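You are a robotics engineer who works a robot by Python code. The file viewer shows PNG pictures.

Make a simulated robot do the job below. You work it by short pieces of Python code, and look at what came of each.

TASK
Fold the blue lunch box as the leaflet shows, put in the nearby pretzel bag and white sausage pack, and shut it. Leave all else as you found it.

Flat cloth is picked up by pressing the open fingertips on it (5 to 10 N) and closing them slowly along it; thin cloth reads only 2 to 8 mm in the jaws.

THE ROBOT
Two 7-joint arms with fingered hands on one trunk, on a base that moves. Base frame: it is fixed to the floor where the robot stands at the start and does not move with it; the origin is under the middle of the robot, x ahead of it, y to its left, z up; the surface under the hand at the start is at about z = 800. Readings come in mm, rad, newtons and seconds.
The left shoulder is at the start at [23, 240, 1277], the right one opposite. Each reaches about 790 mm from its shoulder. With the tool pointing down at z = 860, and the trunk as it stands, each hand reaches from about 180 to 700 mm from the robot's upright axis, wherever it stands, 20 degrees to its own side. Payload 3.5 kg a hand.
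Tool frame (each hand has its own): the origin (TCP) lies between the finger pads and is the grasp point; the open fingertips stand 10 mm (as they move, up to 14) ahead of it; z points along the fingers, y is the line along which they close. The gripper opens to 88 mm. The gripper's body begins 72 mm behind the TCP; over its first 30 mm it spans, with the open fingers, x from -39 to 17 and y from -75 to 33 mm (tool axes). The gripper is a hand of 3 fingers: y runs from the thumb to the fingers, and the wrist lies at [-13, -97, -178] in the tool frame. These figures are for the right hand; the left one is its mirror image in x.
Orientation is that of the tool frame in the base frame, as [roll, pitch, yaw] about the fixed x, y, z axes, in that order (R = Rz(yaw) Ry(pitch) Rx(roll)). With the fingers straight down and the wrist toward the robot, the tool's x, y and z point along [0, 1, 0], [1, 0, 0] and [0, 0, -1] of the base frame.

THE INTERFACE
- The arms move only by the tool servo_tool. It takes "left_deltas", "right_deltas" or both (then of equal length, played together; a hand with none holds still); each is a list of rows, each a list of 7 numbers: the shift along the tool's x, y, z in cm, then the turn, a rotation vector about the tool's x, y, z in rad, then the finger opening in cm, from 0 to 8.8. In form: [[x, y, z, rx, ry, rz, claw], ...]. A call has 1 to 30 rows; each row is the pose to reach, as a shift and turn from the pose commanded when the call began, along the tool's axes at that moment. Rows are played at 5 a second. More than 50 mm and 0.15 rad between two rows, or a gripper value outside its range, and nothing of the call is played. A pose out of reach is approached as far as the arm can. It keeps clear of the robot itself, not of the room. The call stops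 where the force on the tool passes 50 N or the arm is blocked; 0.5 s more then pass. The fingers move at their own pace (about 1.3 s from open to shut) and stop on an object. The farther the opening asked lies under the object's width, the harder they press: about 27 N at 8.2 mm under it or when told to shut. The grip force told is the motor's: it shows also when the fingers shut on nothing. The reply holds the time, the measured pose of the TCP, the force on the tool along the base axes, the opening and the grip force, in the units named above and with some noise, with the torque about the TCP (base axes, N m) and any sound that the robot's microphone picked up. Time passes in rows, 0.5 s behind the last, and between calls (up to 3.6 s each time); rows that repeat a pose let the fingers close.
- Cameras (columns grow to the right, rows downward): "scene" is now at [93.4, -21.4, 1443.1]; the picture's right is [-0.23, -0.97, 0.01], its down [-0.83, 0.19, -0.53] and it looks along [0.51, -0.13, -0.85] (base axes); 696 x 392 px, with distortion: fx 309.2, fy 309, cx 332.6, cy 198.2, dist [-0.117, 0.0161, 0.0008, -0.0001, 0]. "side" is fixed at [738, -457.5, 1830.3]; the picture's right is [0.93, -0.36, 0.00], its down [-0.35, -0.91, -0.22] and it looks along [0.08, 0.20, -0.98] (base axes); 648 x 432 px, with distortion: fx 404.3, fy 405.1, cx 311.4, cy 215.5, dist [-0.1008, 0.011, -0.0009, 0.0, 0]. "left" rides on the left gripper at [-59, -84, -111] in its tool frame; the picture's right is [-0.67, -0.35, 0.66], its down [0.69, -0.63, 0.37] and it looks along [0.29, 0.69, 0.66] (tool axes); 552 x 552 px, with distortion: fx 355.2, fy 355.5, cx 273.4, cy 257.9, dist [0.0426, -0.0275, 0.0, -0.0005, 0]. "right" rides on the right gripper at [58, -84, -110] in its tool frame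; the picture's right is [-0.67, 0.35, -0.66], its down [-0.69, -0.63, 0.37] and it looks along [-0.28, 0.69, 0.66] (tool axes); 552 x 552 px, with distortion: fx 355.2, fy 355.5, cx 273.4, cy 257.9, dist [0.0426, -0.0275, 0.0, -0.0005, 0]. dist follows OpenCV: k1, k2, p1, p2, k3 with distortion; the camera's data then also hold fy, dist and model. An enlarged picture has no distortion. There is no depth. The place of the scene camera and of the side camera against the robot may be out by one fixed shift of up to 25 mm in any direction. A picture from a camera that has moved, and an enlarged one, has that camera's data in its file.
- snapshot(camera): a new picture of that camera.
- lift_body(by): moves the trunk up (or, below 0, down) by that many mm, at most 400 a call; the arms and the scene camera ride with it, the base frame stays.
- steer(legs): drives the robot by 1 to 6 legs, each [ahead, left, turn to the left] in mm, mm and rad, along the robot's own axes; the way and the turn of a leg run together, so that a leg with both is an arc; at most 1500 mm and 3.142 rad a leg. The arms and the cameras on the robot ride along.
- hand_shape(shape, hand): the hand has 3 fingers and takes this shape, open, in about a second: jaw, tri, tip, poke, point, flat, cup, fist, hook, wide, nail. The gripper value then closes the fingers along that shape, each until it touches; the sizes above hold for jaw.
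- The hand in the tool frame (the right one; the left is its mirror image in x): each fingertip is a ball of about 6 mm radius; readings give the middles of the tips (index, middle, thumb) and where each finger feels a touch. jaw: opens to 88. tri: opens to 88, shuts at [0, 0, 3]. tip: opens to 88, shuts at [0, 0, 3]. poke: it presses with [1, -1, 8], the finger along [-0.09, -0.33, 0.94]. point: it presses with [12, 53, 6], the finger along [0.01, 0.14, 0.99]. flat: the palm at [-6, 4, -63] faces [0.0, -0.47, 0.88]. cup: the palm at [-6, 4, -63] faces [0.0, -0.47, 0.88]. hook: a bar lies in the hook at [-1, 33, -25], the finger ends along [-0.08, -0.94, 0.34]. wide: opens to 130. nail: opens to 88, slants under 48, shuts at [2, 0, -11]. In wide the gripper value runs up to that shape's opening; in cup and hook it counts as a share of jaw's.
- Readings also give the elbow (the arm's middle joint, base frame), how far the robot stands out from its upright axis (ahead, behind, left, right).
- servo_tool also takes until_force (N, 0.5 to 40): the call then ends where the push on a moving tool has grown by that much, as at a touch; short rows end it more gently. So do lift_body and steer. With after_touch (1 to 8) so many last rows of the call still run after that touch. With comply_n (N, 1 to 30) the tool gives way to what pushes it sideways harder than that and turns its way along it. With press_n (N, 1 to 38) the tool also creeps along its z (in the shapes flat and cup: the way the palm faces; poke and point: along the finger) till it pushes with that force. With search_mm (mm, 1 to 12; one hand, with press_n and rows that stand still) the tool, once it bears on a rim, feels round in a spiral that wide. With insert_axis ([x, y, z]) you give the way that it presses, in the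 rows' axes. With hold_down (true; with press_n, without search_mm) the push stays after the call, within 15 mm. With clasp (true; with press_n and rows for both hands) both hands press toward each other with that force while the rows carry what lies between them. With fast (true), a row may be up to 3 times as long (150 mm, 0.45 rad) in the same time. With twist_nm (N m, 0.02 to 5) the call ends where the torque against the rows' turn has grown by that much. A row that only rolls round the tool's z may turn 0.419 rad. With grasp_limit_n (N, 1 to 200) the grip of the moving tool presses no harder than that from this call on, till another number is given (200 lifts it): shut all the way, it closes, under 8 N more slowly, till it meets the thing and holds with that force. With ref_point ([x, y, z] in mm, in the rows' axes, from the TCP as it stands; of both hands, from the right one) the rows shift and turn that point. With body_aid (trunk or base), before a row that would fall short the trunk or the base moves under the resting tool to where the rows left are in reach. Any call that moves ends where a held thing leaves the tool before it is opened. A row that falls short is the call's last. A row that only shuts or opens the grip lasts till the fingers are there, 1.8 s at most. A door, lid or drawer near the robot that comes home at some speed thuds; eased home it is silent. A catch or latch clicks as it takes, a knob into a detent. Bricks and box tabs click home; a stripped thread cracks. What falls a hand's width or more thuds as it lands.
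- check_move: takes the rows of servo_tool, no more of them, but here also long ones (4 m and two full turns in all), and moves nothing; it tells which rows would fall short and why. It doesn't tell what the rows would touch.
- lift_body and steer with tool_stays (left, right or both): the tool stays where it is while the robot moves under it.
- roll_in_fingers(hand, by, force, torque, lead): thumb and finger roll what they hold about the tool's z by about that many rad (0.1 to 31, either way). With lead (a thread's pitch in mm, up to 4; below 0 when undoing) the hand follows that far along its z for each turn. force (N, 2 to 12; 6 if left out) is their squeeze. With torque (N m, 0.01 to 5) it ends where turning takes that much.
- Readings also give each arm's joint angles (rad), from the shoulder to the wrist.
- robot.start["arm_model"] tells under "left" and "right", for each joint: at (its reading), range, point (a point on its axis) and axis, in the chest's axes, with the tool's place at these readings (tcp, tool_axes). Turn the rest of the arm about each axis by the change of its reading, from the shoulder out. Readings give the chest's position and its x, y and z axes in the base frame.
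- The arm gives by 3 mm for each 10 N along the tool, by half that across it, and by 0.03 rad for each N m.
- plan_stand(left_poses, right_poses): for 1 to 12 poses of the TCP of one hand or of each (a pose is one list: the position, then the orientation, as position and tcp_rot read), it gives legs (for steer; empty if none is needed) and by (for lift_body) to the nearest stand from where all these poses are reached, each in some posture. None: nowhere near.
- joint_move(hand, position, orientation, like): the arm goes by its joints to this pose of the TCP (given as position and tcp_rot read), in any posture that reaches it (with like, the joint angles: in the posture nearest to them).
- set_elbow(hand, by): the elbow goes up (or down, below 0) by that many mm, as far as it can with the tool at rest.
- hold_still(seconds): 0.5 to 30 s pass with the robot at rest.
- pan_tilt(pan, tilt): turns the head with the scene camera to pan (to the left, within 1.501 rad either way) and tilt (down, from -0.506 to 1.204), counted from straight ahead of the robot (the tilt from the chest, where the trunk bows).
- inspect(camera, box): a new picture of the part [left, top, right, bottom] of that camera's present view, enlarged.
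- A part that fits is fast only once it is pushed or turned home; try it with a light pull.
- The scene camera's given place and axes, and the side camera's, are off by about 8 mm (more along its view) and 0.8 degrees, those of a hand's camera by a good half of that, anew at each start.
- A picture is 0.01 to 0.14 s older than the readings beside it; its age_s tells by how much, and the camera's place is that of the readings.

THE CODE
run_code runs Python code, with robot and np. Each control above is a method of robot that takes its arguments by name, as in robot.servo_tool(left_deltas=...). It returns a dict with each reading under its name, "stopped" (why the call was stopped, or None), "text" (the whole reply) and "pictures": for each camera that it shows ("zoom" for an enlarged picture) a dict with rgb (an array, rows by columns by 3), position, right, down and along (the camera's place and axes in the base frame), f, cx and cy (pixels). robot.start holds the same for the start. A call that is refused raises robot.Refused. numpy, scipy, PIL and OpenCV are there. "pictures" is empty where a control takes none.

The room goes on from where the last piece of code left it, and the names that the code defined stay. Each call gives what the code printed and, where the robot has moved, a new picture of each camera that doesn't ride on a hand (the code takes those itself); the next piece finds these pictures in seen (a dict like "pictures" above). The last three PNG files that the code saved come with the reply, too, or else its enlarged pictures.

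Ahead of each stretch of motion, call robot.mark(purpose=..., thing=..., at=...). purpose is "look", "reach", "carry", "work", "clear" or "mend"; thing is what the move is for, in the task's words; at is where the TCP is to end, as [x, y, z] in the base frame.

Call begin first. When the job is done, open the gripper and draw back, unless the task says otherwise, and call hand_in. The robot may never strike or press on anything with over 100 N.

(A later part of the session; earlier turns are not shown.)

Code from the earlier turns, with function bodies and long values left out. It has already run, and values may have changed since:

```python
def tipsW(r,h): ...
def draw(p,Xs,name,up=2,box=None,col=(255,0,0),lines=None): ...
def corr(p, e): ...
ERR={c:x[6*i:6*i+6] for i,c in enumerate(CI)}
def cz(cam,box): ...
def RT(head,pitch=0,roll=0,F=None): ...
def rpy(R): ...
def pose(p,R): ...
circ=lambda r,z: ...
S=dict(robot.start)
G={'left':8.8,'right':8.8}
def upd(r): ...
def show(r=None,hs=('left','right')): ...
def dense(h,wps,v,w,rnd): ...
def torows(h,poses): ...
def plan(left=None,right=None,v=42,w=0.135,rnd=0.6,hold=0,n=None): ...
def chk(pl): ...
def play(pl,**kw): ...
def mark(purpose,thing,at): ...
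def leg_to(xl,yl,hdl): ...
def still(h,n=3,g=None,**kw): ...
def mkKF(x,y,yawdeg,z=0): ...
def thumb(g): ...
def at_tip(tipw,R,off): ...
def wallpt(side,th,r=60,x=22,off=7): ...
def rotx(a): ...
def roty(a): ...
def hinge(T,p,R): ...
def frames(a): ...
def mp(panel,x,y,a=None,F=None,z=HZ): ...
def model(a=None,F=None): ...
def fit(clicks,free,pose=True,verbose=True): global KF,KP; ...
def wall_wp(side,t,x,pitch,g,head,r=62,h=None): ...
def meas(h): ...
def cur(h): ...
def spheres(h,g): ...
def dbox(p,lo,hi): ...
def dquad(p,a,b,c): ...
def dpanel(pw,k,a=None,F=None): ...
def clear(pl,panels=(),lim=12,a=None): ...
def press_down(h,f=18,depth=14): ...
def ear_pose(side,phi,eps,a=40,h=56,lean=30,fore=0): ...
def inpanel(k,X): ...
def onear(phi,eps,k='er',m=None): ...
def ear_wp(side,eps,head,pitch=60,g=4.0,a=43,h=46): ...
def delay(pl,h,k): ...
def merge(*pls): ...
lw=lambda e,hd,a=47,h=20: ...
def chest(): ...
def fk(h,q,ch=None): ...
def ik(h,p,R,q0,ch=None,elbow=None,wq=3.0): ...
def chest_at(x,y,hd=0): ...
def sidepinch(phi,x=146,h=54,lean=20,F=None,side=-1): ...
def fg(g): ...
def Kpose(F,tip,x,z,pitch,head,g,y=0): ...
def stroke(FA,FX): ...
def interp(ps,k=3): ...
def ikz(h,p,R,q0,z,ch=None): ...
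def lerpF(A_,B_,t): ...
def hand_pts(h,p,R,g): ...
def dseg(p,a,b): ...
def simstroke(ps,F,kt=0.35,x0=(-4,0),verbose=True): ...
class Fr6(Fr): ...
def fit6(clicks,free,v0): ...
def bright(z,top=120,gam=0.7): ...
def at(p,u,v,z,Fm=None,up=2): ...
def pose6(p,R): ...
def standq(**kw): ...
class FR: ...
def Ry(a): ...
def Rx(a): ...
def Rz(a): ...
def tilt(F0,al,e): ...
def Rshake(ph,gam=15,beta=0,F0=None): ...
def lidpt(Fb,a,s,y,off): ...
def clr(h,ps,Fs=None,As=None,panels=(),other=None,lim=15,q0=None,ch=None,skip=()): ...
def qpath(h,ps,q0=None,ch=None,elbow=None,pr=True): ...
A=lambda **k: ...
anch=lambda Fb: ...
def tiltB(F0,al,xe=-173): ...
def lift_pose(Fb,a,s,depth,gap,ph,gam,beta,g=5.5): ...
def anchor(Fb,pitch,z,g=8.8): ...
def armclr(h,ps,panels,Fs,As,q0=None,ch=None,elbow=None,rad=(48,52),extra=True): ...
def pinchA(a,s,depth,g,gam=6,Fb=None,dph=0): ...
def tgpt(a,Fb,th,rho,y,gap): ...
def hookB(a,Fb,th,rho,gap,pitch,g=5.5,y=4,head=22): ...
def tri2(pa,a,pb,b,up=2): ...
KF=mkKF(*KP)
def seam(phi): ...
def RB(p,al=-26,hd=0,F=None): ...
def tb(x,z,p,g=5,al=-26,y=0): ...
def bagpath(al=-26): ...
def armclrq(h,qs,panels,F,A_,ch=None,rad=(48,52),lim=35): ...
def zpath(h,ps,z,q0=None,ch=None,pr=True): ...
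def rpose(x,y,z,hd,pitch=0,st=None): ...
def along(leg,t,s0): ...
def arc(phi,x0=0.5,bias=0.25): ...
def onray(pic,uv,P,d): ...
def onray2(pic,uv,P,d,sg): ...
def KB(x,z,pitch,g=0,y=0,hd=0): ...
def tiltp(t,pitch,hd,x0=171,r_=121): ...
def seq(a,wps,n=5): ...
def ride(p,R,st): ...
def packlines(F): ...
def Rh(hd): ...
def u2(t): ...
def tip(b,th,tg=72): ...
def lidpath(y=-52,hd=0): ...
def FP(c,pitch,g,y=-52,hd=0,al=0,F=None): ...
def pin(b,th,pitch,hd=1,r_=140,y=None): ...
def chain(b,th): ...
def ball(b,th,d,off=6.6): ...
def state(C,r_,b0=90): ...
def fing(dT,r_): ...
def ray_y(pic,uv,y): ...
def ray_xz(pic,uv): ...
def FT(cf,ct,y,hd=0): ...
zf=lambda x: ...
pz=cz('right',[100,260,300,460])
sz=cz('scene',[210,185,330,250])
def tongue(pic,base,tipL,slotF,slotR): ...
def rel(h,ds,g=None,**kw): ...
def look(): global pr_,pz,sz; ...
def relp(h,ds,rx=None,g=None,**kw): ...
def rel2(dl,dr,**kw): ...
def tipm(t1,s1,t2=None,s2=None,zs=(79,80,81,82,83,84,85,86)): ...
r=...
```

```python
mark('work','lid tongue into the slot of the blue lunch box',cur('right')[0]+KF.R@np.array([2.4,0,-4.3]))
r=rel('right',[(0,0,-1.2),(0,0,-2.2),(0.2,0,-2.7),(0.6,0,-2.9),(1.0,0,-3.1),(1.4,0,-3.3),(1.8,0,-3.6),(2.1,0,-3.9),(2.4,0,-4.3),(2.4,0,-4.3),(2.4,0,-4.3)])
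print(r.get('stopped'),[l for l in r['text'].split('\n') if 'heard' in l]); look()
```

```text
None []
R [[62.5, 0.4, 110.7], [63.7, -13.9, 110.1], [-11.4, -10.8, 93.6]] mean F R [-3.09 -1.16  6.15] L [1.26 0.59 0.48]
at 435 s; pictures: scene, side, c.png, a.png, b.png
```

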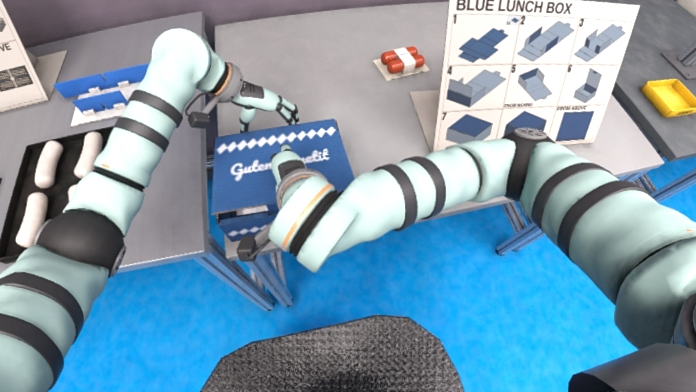

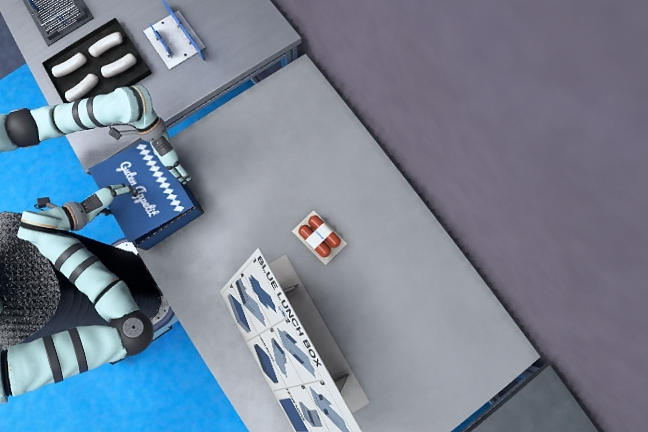

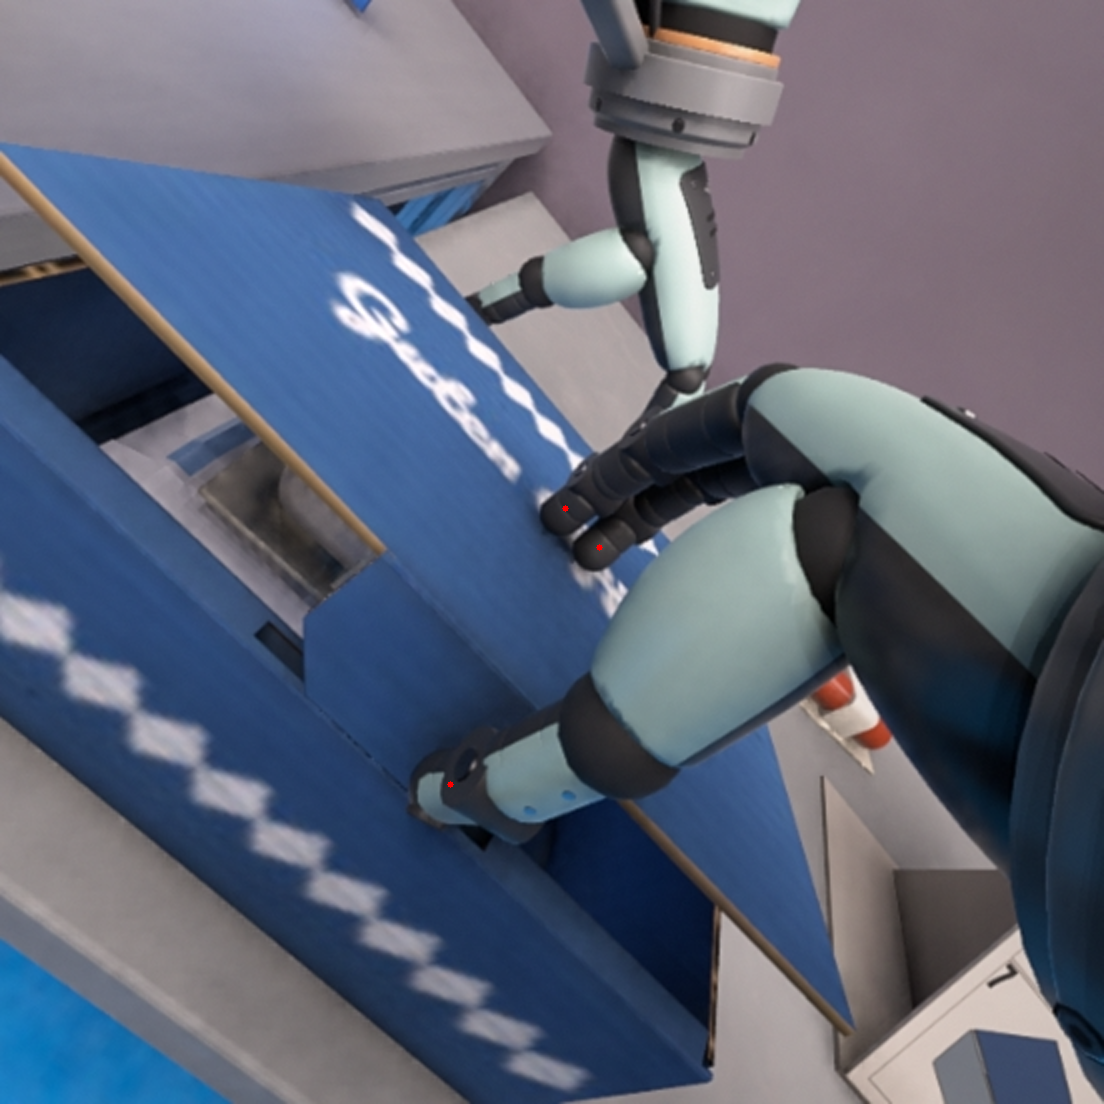

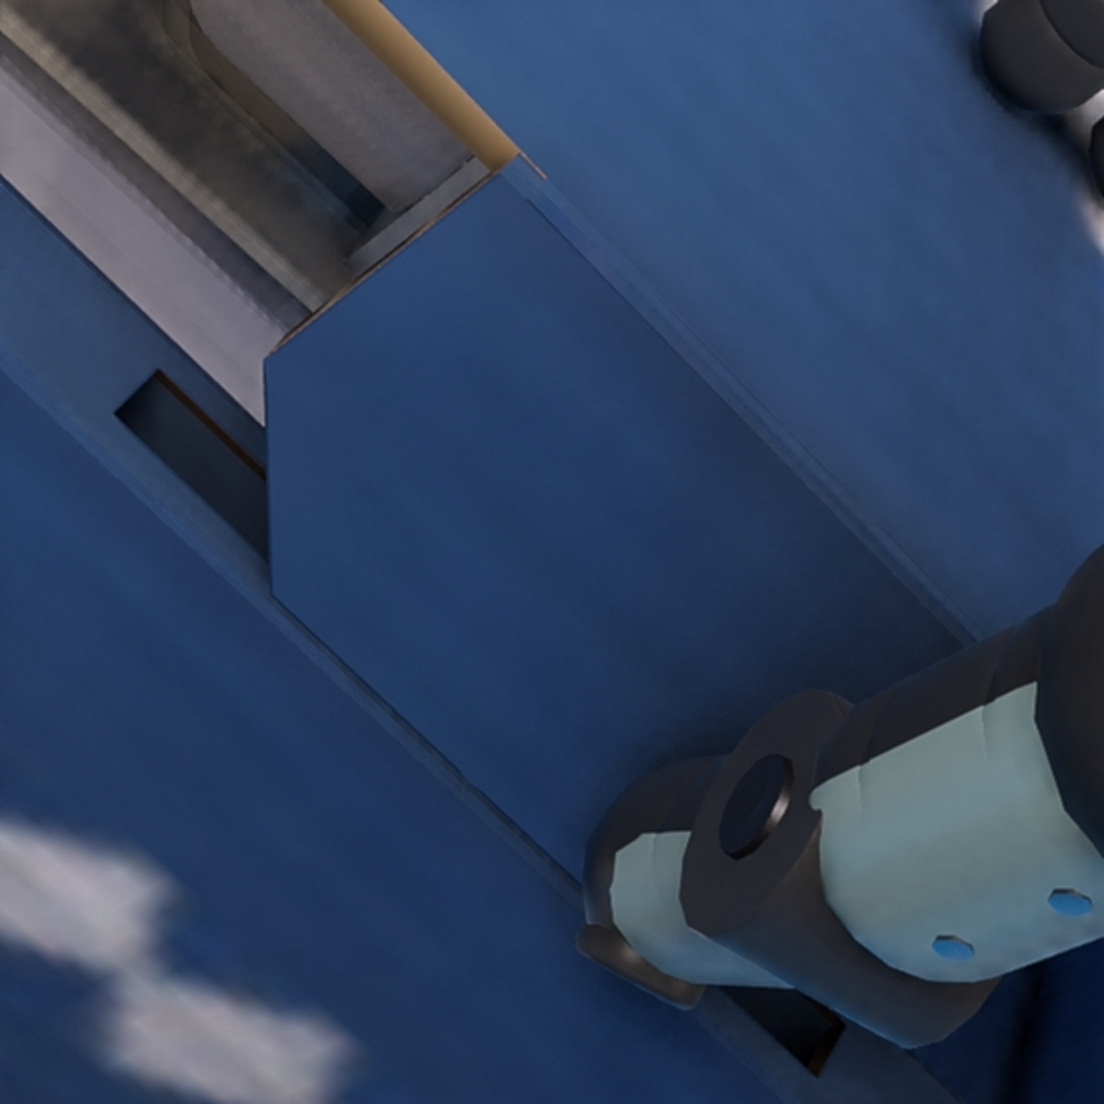

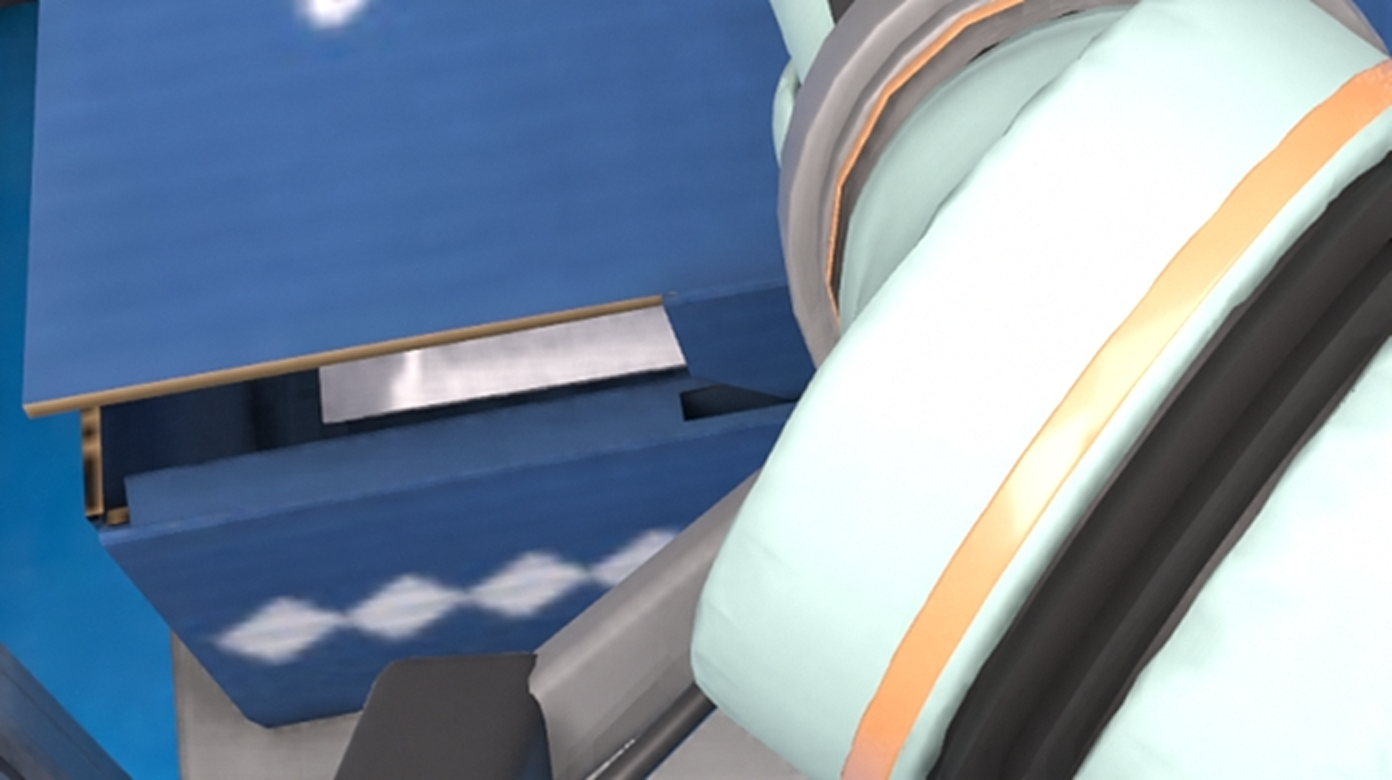

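```python
tipm((272,595),(114,412),zs=(79,80,81,82))
for z in (112,114,116,118):
    print('base',z,(at(pz,498,172,z,KF)-at(pz,114,412,81,KF)).round(1),(at(sz,664,306,z,KF)-at(sz,683,420,81,KF)).round(1))
print('slot right end',at(pz,817,1076,81,KF).round(1),at(pz,845,1026,81,KF).round(1),'rear left',at(pz,160,370,81,KF).round(1))
print('tip right part',at(pz,580,885,81,KF).round(1))
z2=cz('right',[135,325,195,385]); draw(z2,[],'a.png',2)
print(r['text'])
```

```text
slot hand [-6.2 32.6 81. ]
79 [ -0.4 -15. ] 
80 [ -1.2 -14.7] 
81 [ -2.  -14.5] 
82 [ -2.7 -14.3] 
base 112 [ 4.5 -3.5 31. ] [ 2.  -2.8 31. ]
base 114 [ 2.3 -3.2 33. ] [ 0.9 -3.  33. ]
base 116 [ 0.  -2.8 35. ] [-0.1 -3.2 35. ]
base 118 [-2.2 -2.5 37. ] [-1.1 -3.4 37. ]
slot right end [ -7.  -30.9  81. ] [ -2.5 -31.7  81. ] rear left [-1.6 32.3 81. ]
tip right part [-8.5 -9.2 81. ]
time_s: 433.0
left_position: [540.5, 8.2, 863.7]
left_tcp_rot: [-3.132, 0.003, 0.285]
left_ft_force: [1.8, 1.3, 0.6]
left_mean force: [1.09, 0.87, 0.48]
left_wrist_torque: [-0.01, 0.04, -0.1]
left_width: 75.8
left_grasp_force: 0.0
left_shape: jaw
left_fingertips: [[-4.7, 48.0, 1.7], [9.6, 48.5, 3.9], [-1.8, -44.5, 1.6]]
left_touch: [-, -, [-7.5, -45.5, -16.7]]
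left_joint angles: [0.974, 0.23, -0.415, 1.108, 1.609, -1.709, -0.438]
left_elbow: [247.4, 175.7, 1008.3]
right_position: [396.0, -48.1, 906.2]
right_tcp_rot: [2.914, 0.004, 1.883]
right_ft_force: [-1.4, -1.2, 6.9]
right_mean force: [-2.73, -1.86, 6.15]
right_wrist_torque: [0.03, -0.2, -0.07]
right_width: 61.9
right_grasp_force: 0.1
right_shape: jaw
right_fingertips: [[5.5, 37.1, 2.9], [-8.9, 37.1, 3.6], [-0.1, -39.4, 2.8]]
right_touch: [-, [-6.0, 37.5, 9.8], [0.2, -34.2, 4.4]]
right_joint angles: [1.005, 0.457, -1.258, 2.192, 0.955, -2.307, 2.354]
right_elbow: [379.0, -366.3, 1016.0]
right joints allow a turn about the tool's z of: [0.349, -1.571]
trunk travel left (down, up): [-256.0, 199.0]
robot x, y, heading: [12.5, -143.5, 0.237]
stands out: [615.0, 251.0, 324.0, 362.0]
chest position: [16.9, -141.2, 1179.1]
chest axes: [[0.9663, 0.2339, -0.1079], [-0.2353, 0.9719, 0.0], [0.1049, 0.0253, 0.9942]]
head pan, tilt: [-0.23, 0.983]
at 437 s; pictures: a.png
```

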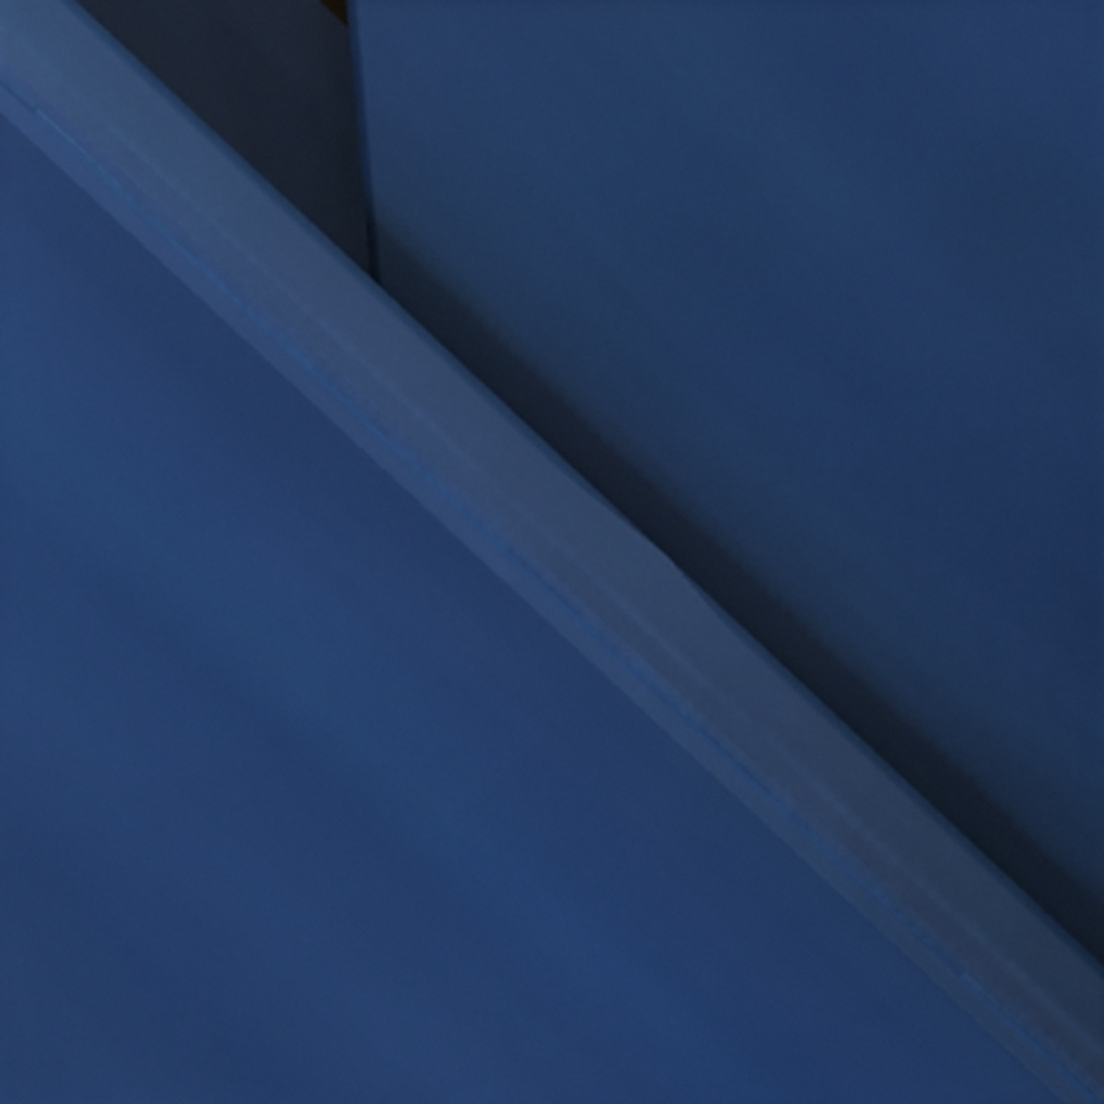

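```python
look()
```

```text
R [[62.5, 0.4, 110.7], [63.7, -13.9, 110.1], [-11.4, -10.8, 93.6]] mean F R [-3.09 -1.16  6.15] L [1.26 0.59 0.48]
at 441 s; pictures: c.png, a.png, b.png
```

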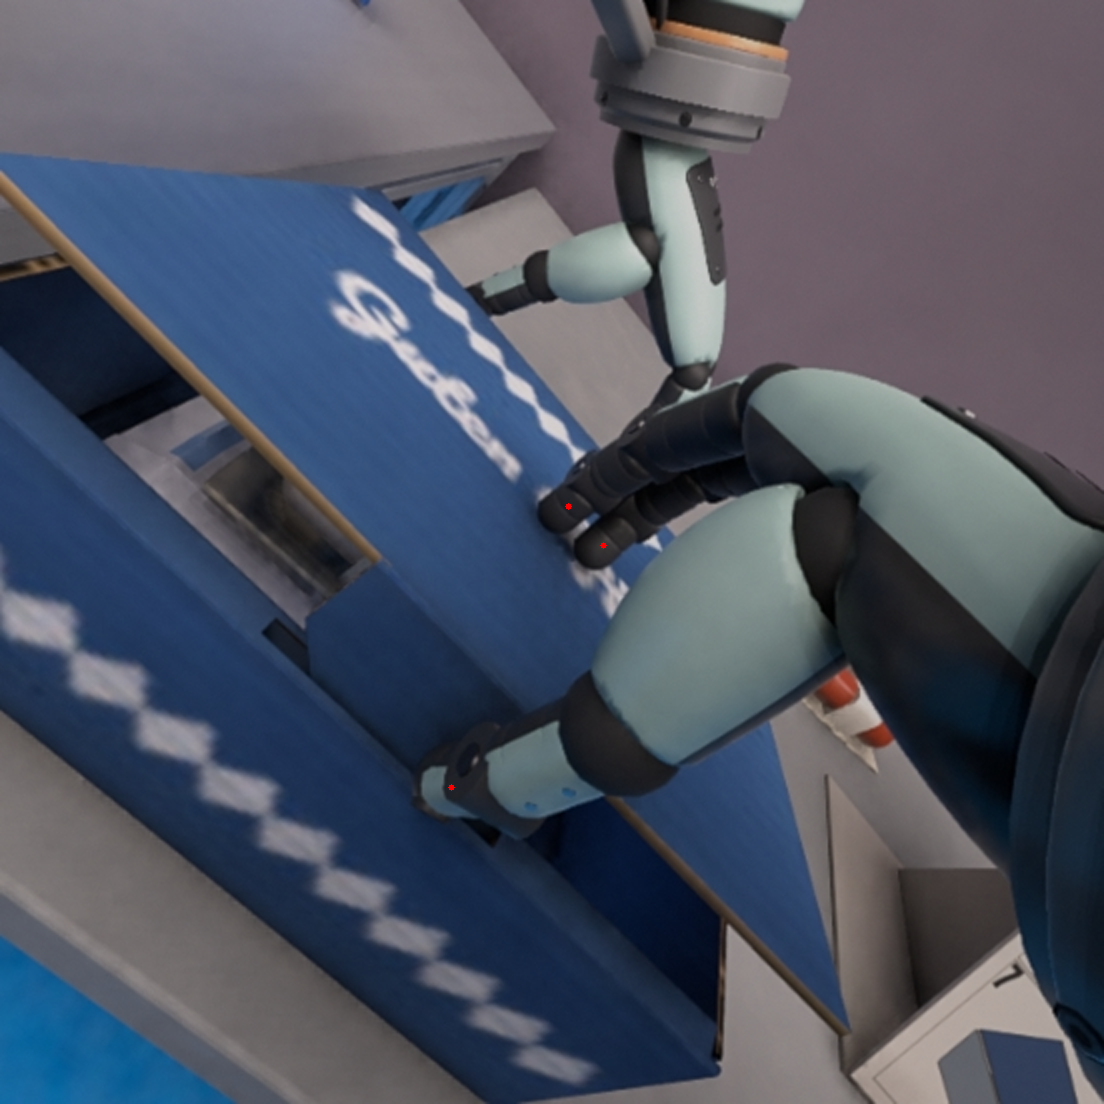

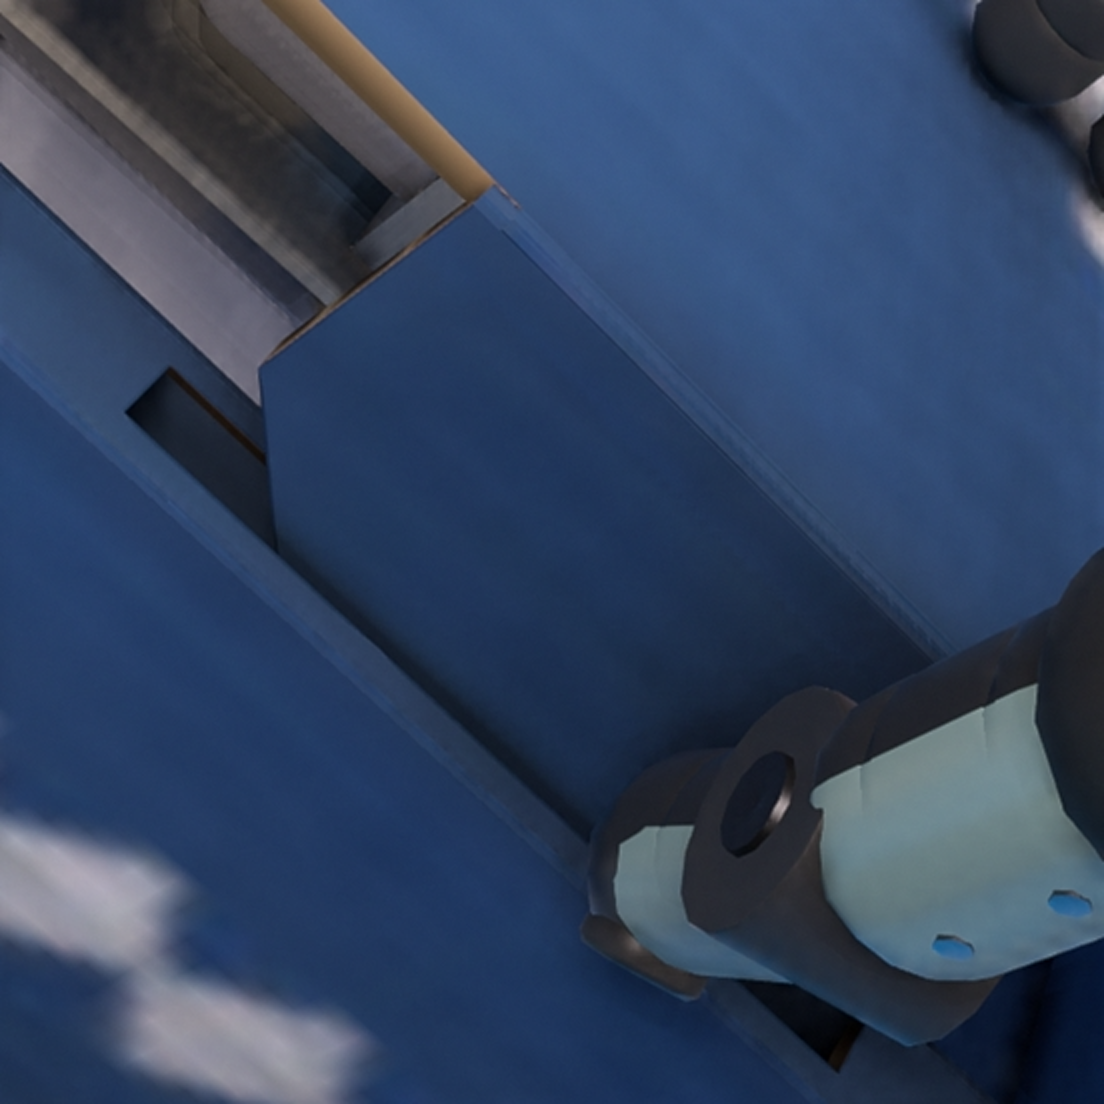

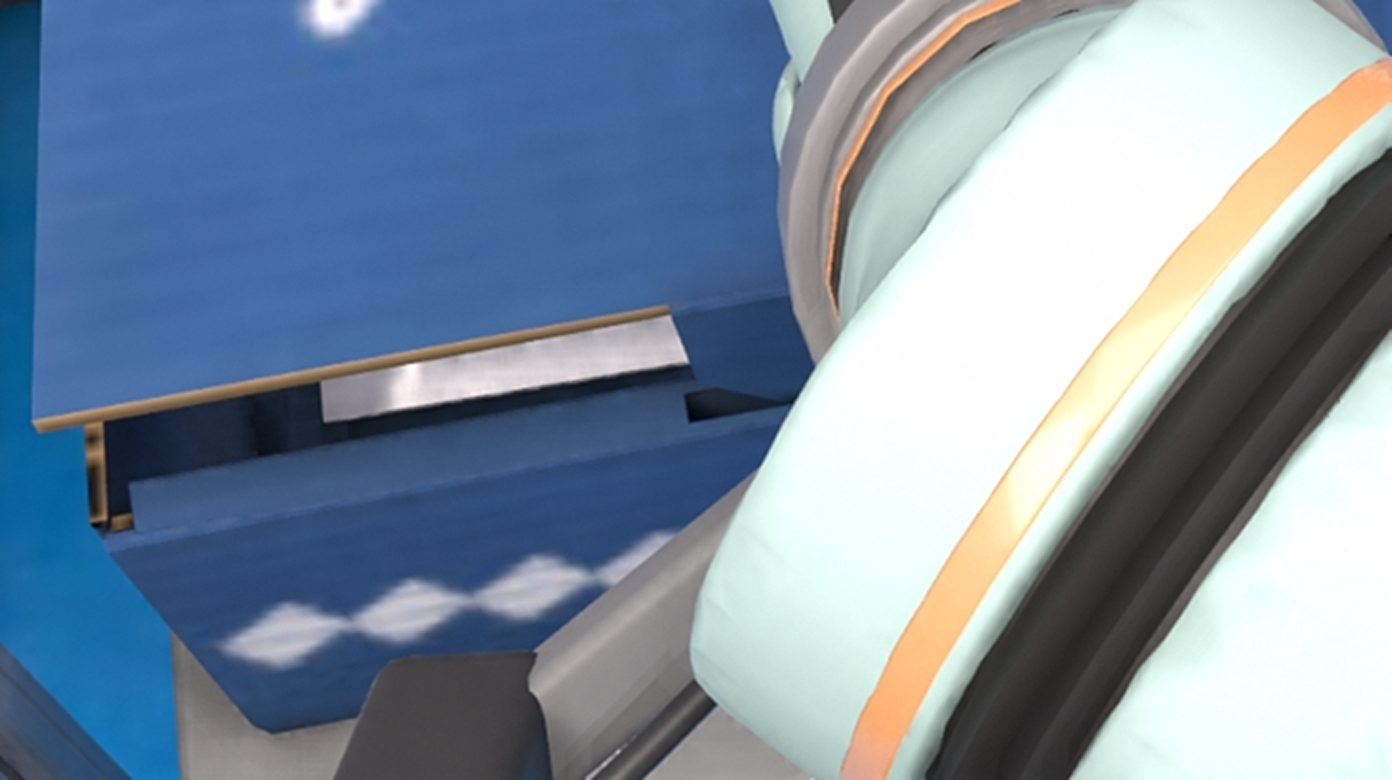

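```python
for z in (110,112,114,116):
    print('base',z,(at(pz,473,202,z,KF)-at(pz,126,411,81,KF)).round(1),(at(sz,669,316,z,KF)-at(sz,688,423,81,KF)).round(1))
mark('work','lid tongue into the slot of the blue lunch box',cur('right')[0]+KF.R@np.array([-0.5,0,-3]))
r=rel('right',[(0,0,-0.8),(-0.1,0,-1.6),(-0.3,0,-2.4),(-0.5,0,-3),(-0.5,0,-3),(-0.5,0,-3)])
print(r.get('stopped'),[l for l in r['text'].split('\n') if 'heard' in l or 'touch' in l]); look()
```

```text
base 110 [ 2.9 -3.4 29. ] [ 2.  -2.4 29. ]
base 112 [ 0.7 -3.  31. ] [ 1.  -2.6 31. ]
base 114 [-1.4 -2.7 33. ] [-0.  -2.8 33. ]
base 116 [-3.6 -2.4 35. ] [-1.1 -3.  35. ]
None ['left_touch: [[-11.8, 38.0, -14.4], -, [-8.2, -46.8, 0.1]]', 'right_touch: [-, [-7.0, 38.0, 9.7], [-1.2, -32.5, 2.6]]']
R [[64.5, 1.0, 106.6], [65.2, -13.7, 106.5], [-8.3, -10.9, 91.0]] mean F R [-1.38  0.77  1.91] L [ 2.71 -0.24  0.01]
at 444 s; pictures: scene, side, c.png, a.png, b.png
```

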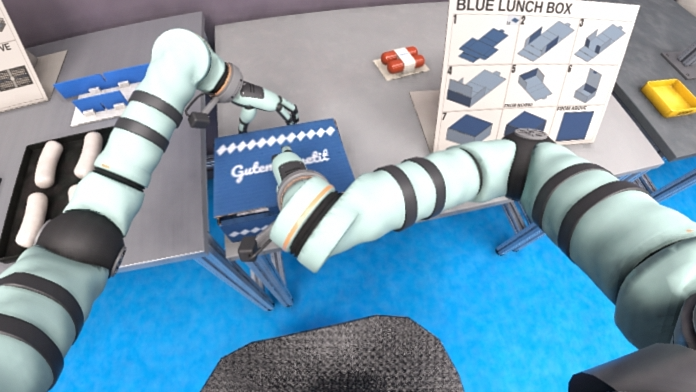

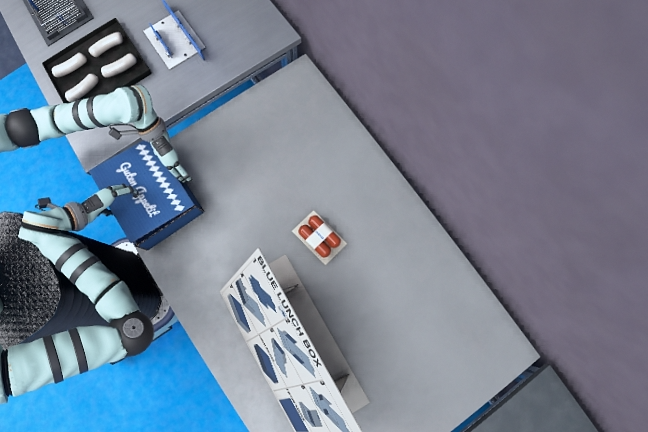

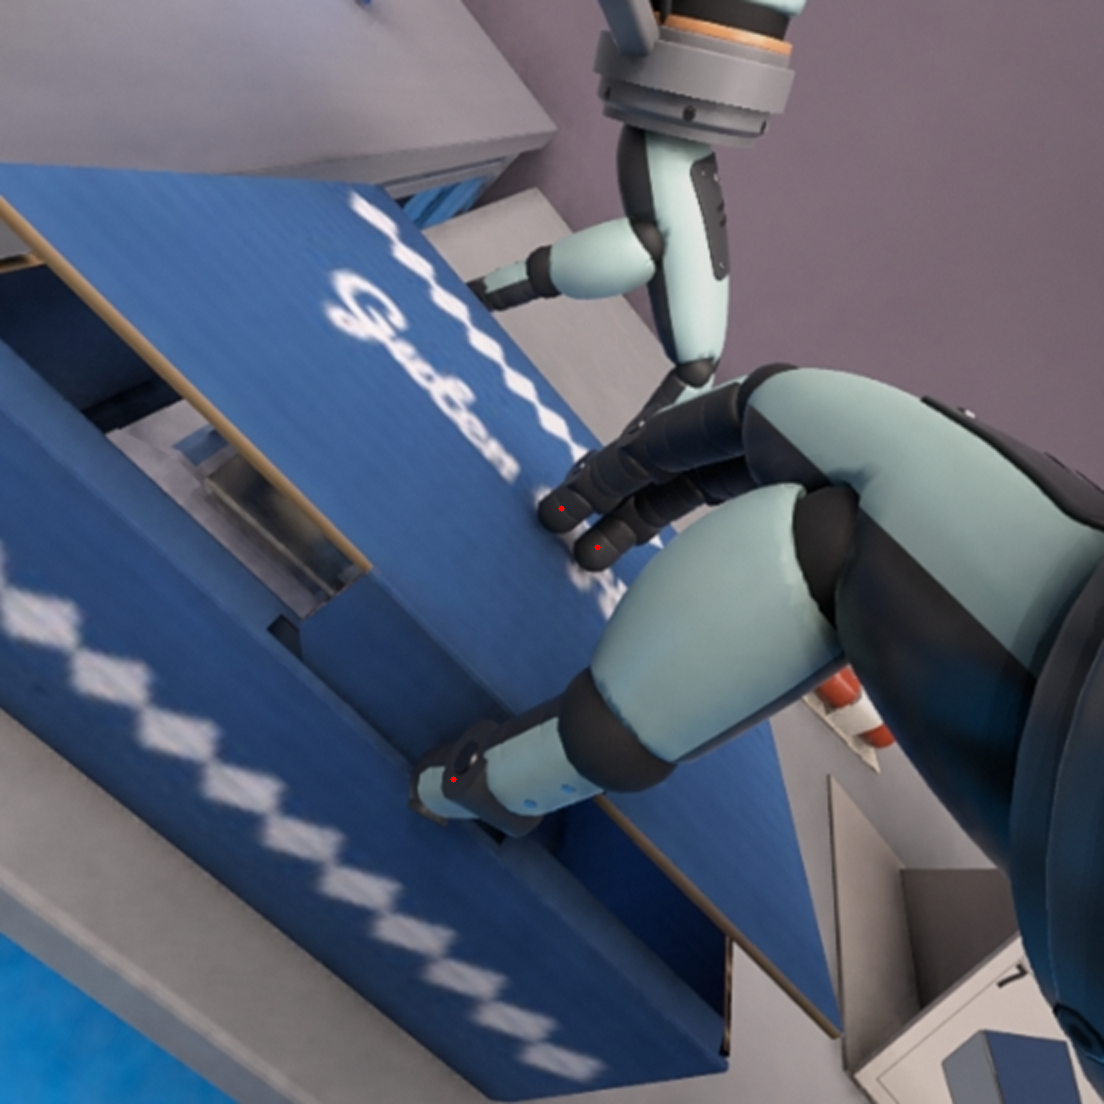

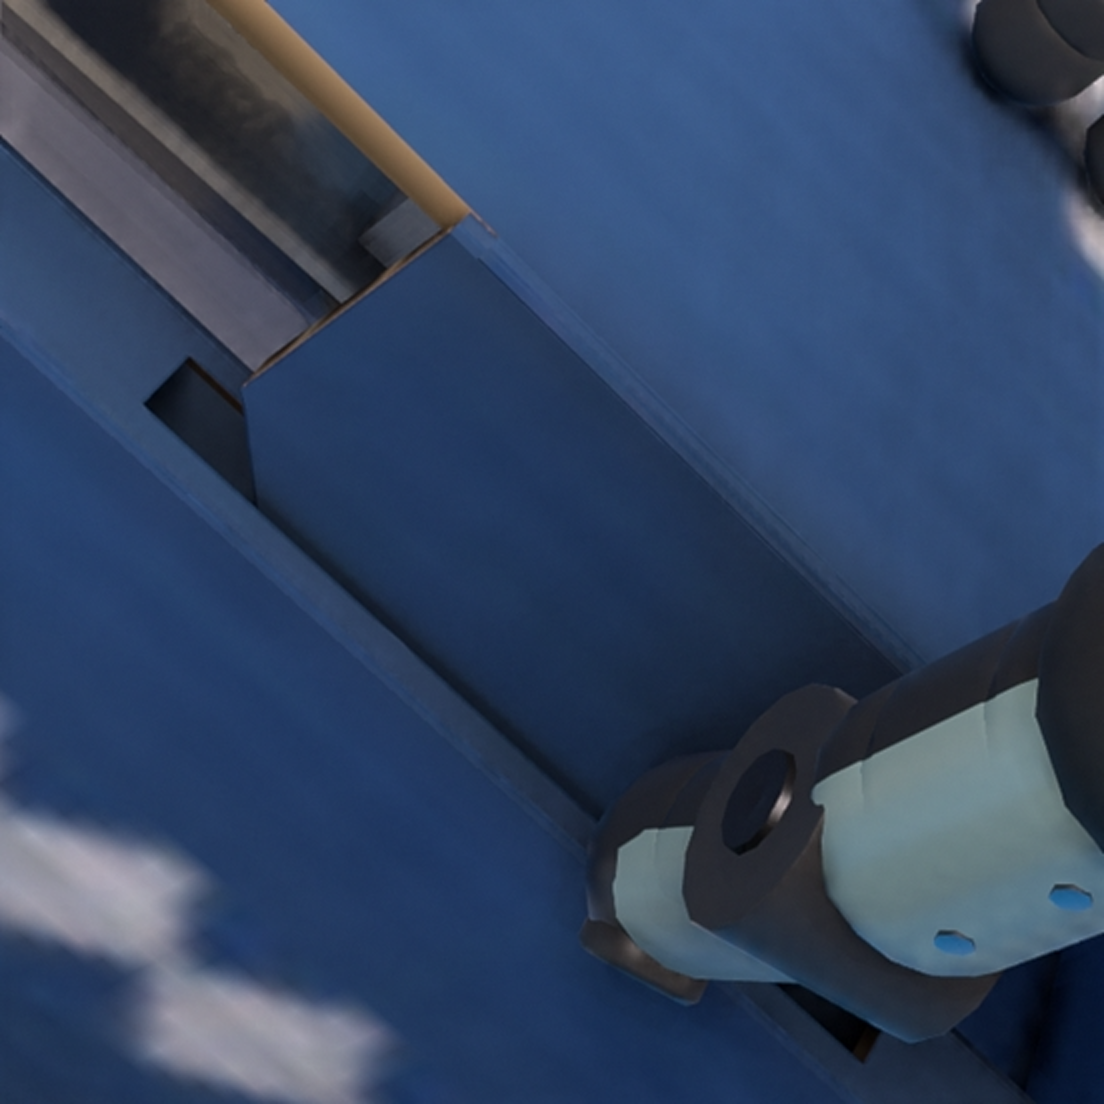

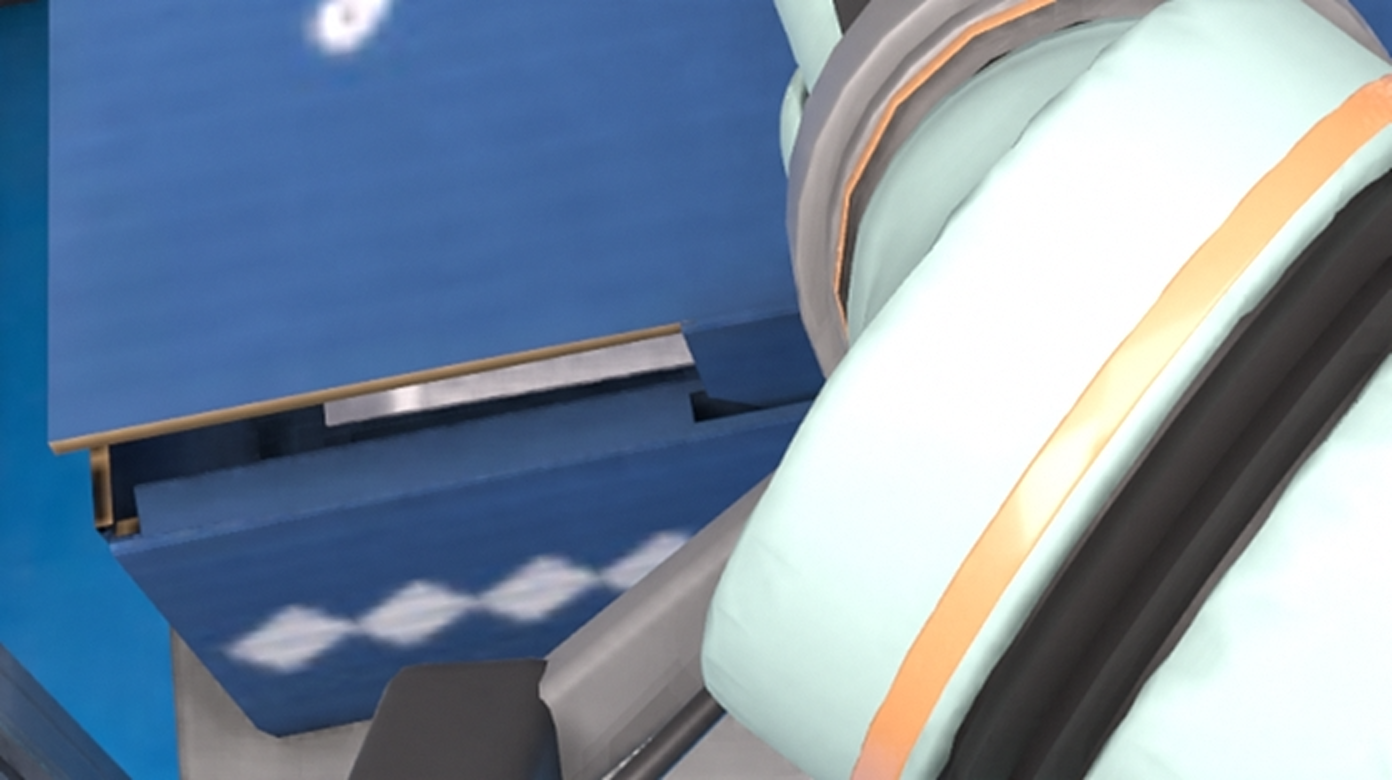

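```python
mark('work','lid of the blue lunch box',cur('right')[0]+KF.R@np.array([-48,0,-18]))
ds=[(-3,0,0),(-8,0,-0.2),(-13,0,-0.8),(-18,0,-1.6),(-23,0.5,-2.6),(-28,1,-3.6),(-33,1.5,-4.8),(-38,2,-6),(-42,2.5,-7.6),(-45,3,-9.5),(-47,3,-11.5),(-48,3,-13.5),(-48,3,-15),(-48,3,-16.5),(-48,3,-18),(-48,3,-19.5),(-48,3,-21),(-48,3,-22.5)]
r=rel('right',ds,until_force=12)
print(r.get('stopped'),[l for l in r['text'].split('\n') if 'heard' in l or 'touch' in l or 'force' in l]); 
print(KF.l(tipsW(S,'right')).round(1).tolist())
pr_=corr(robot.snapshot(camera='right')['pictures']['right'],ERR['right']); draw(pr_,list(tipsW(S,'right')),'c.png',2)
sz=cz('scene',[190,100,390,260]); draw(sz,[],'b.png',2)
```

```text
stopped in row 9 (right hand): the force on the tool changed by as much as was asked; the commanded pose now lies on the row's line, as far along as the tool got ['left_ft_force: [-1.1, -0.1, 0.0]', 'left_grasp_force: 0.0', 'right_ft_force: [2.6, 1.3, 7.3]', 'right_grasp_force: 0.0', 'right_touch: [-, [-7.5, 35.9, 10.2], -]', "stopped in row 9 (right hand): the force on the tool changed by as much as was asked; the commanded pose now lies on the row's line, as far along as the tool got"]
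[[34.2, 3.6, 106.4], [35.2, -10.7, 106.2], [-36.9, -6.7, 89.8]]
at 446 s; pictures: scene, side, c.png, b.png
```

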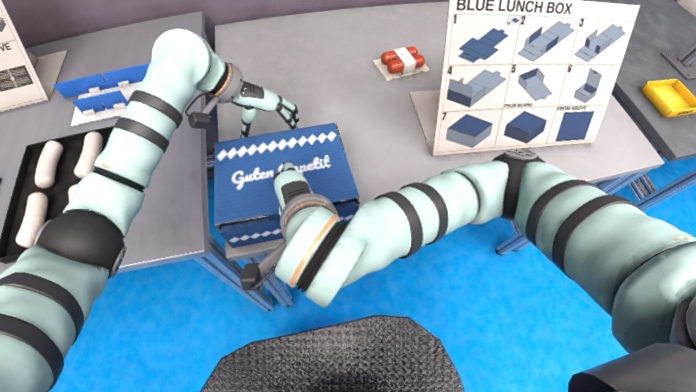

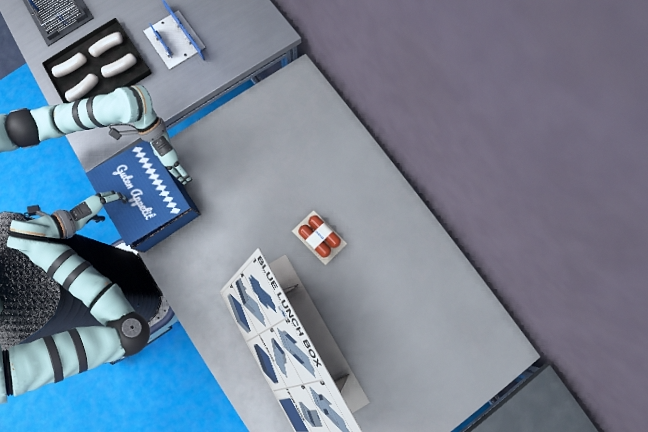

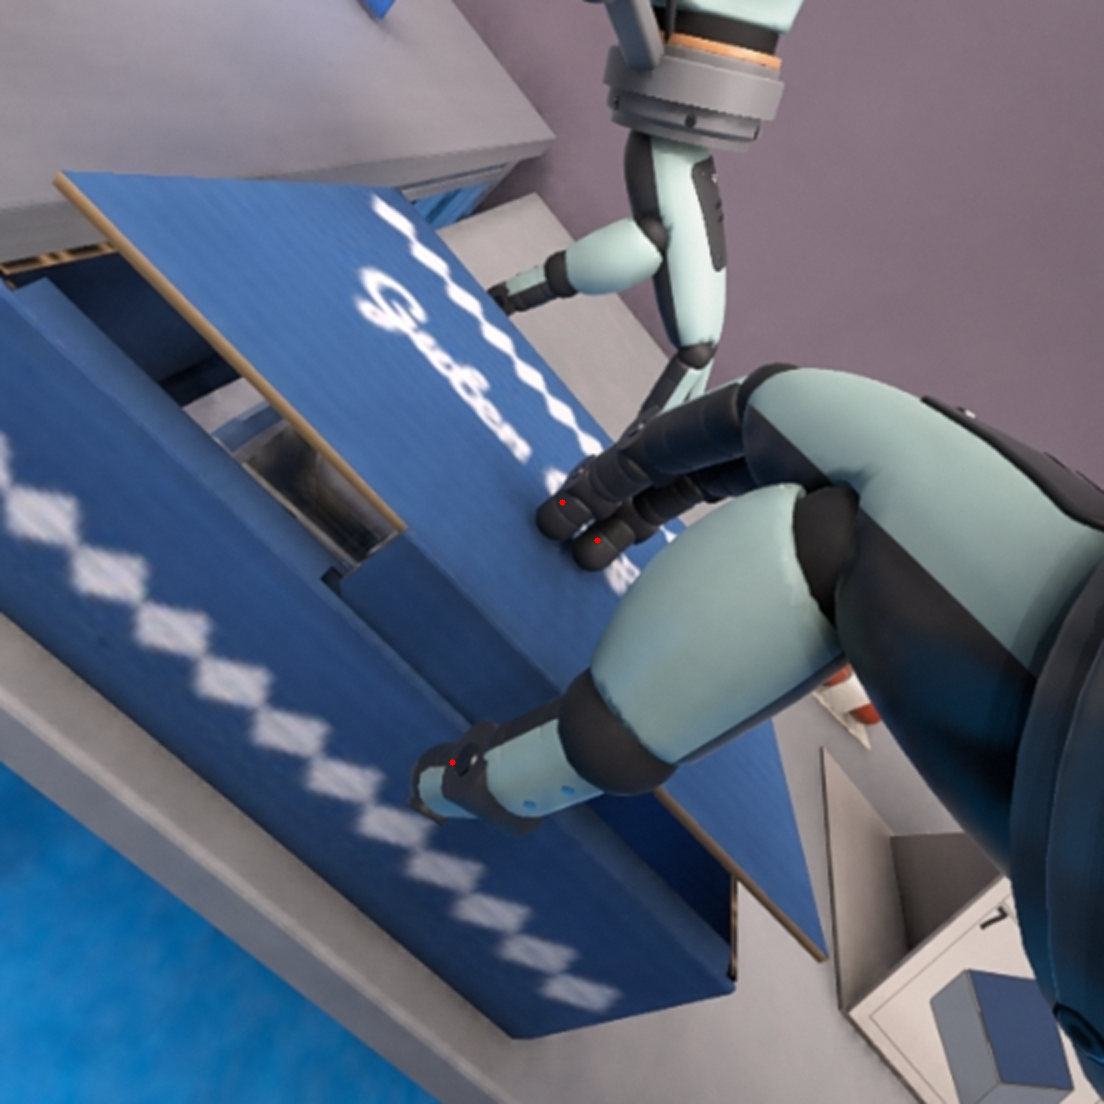

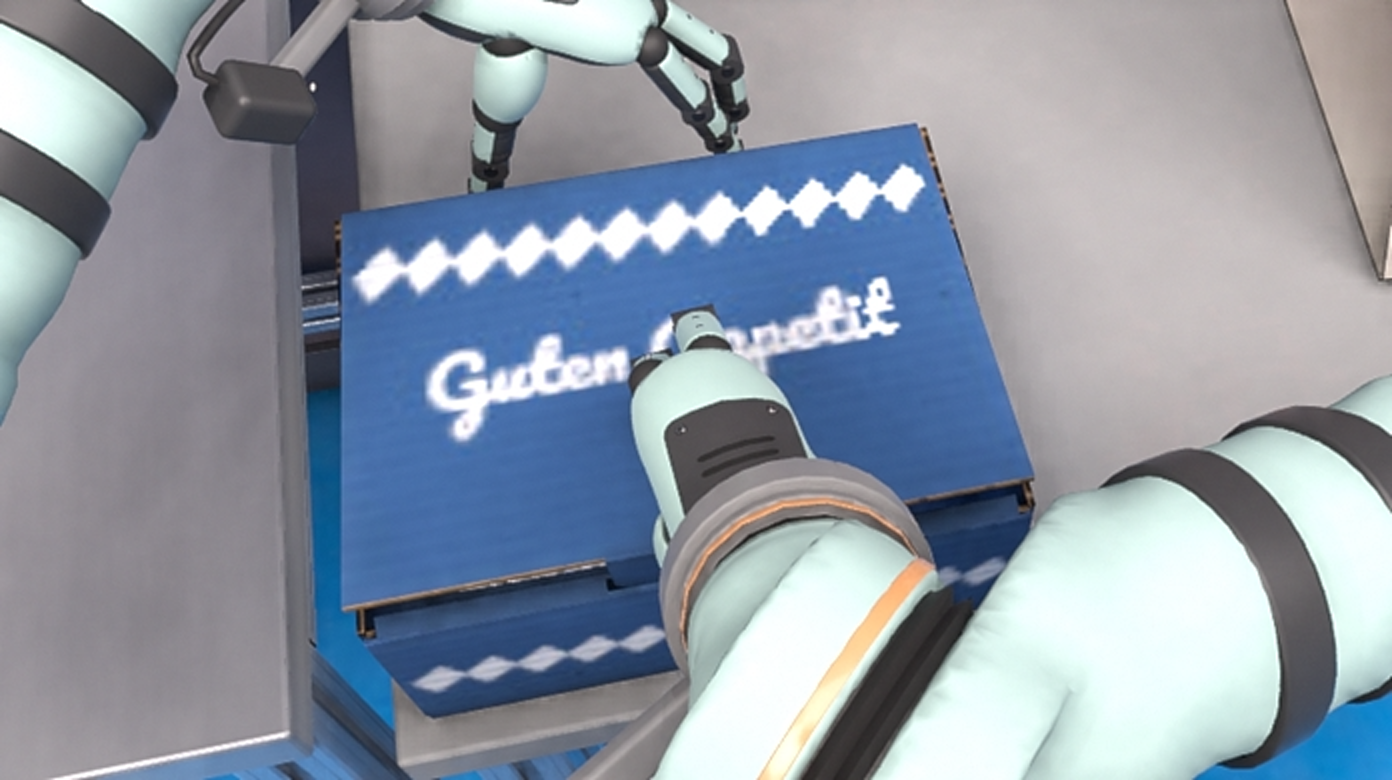

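```python
pz=cz('right',[140,230,230,320]); draw(pz,[],'a.png',2)
pz2=cz('right',[220,330,330,440]); draw(pz2,[],'c.png',2)
sz=cz('scene',[230,200,320,250]); draw(sz,[],'b.png',2)
```

```text
at 446 s; pictures: a.png, c.png, b.png
```

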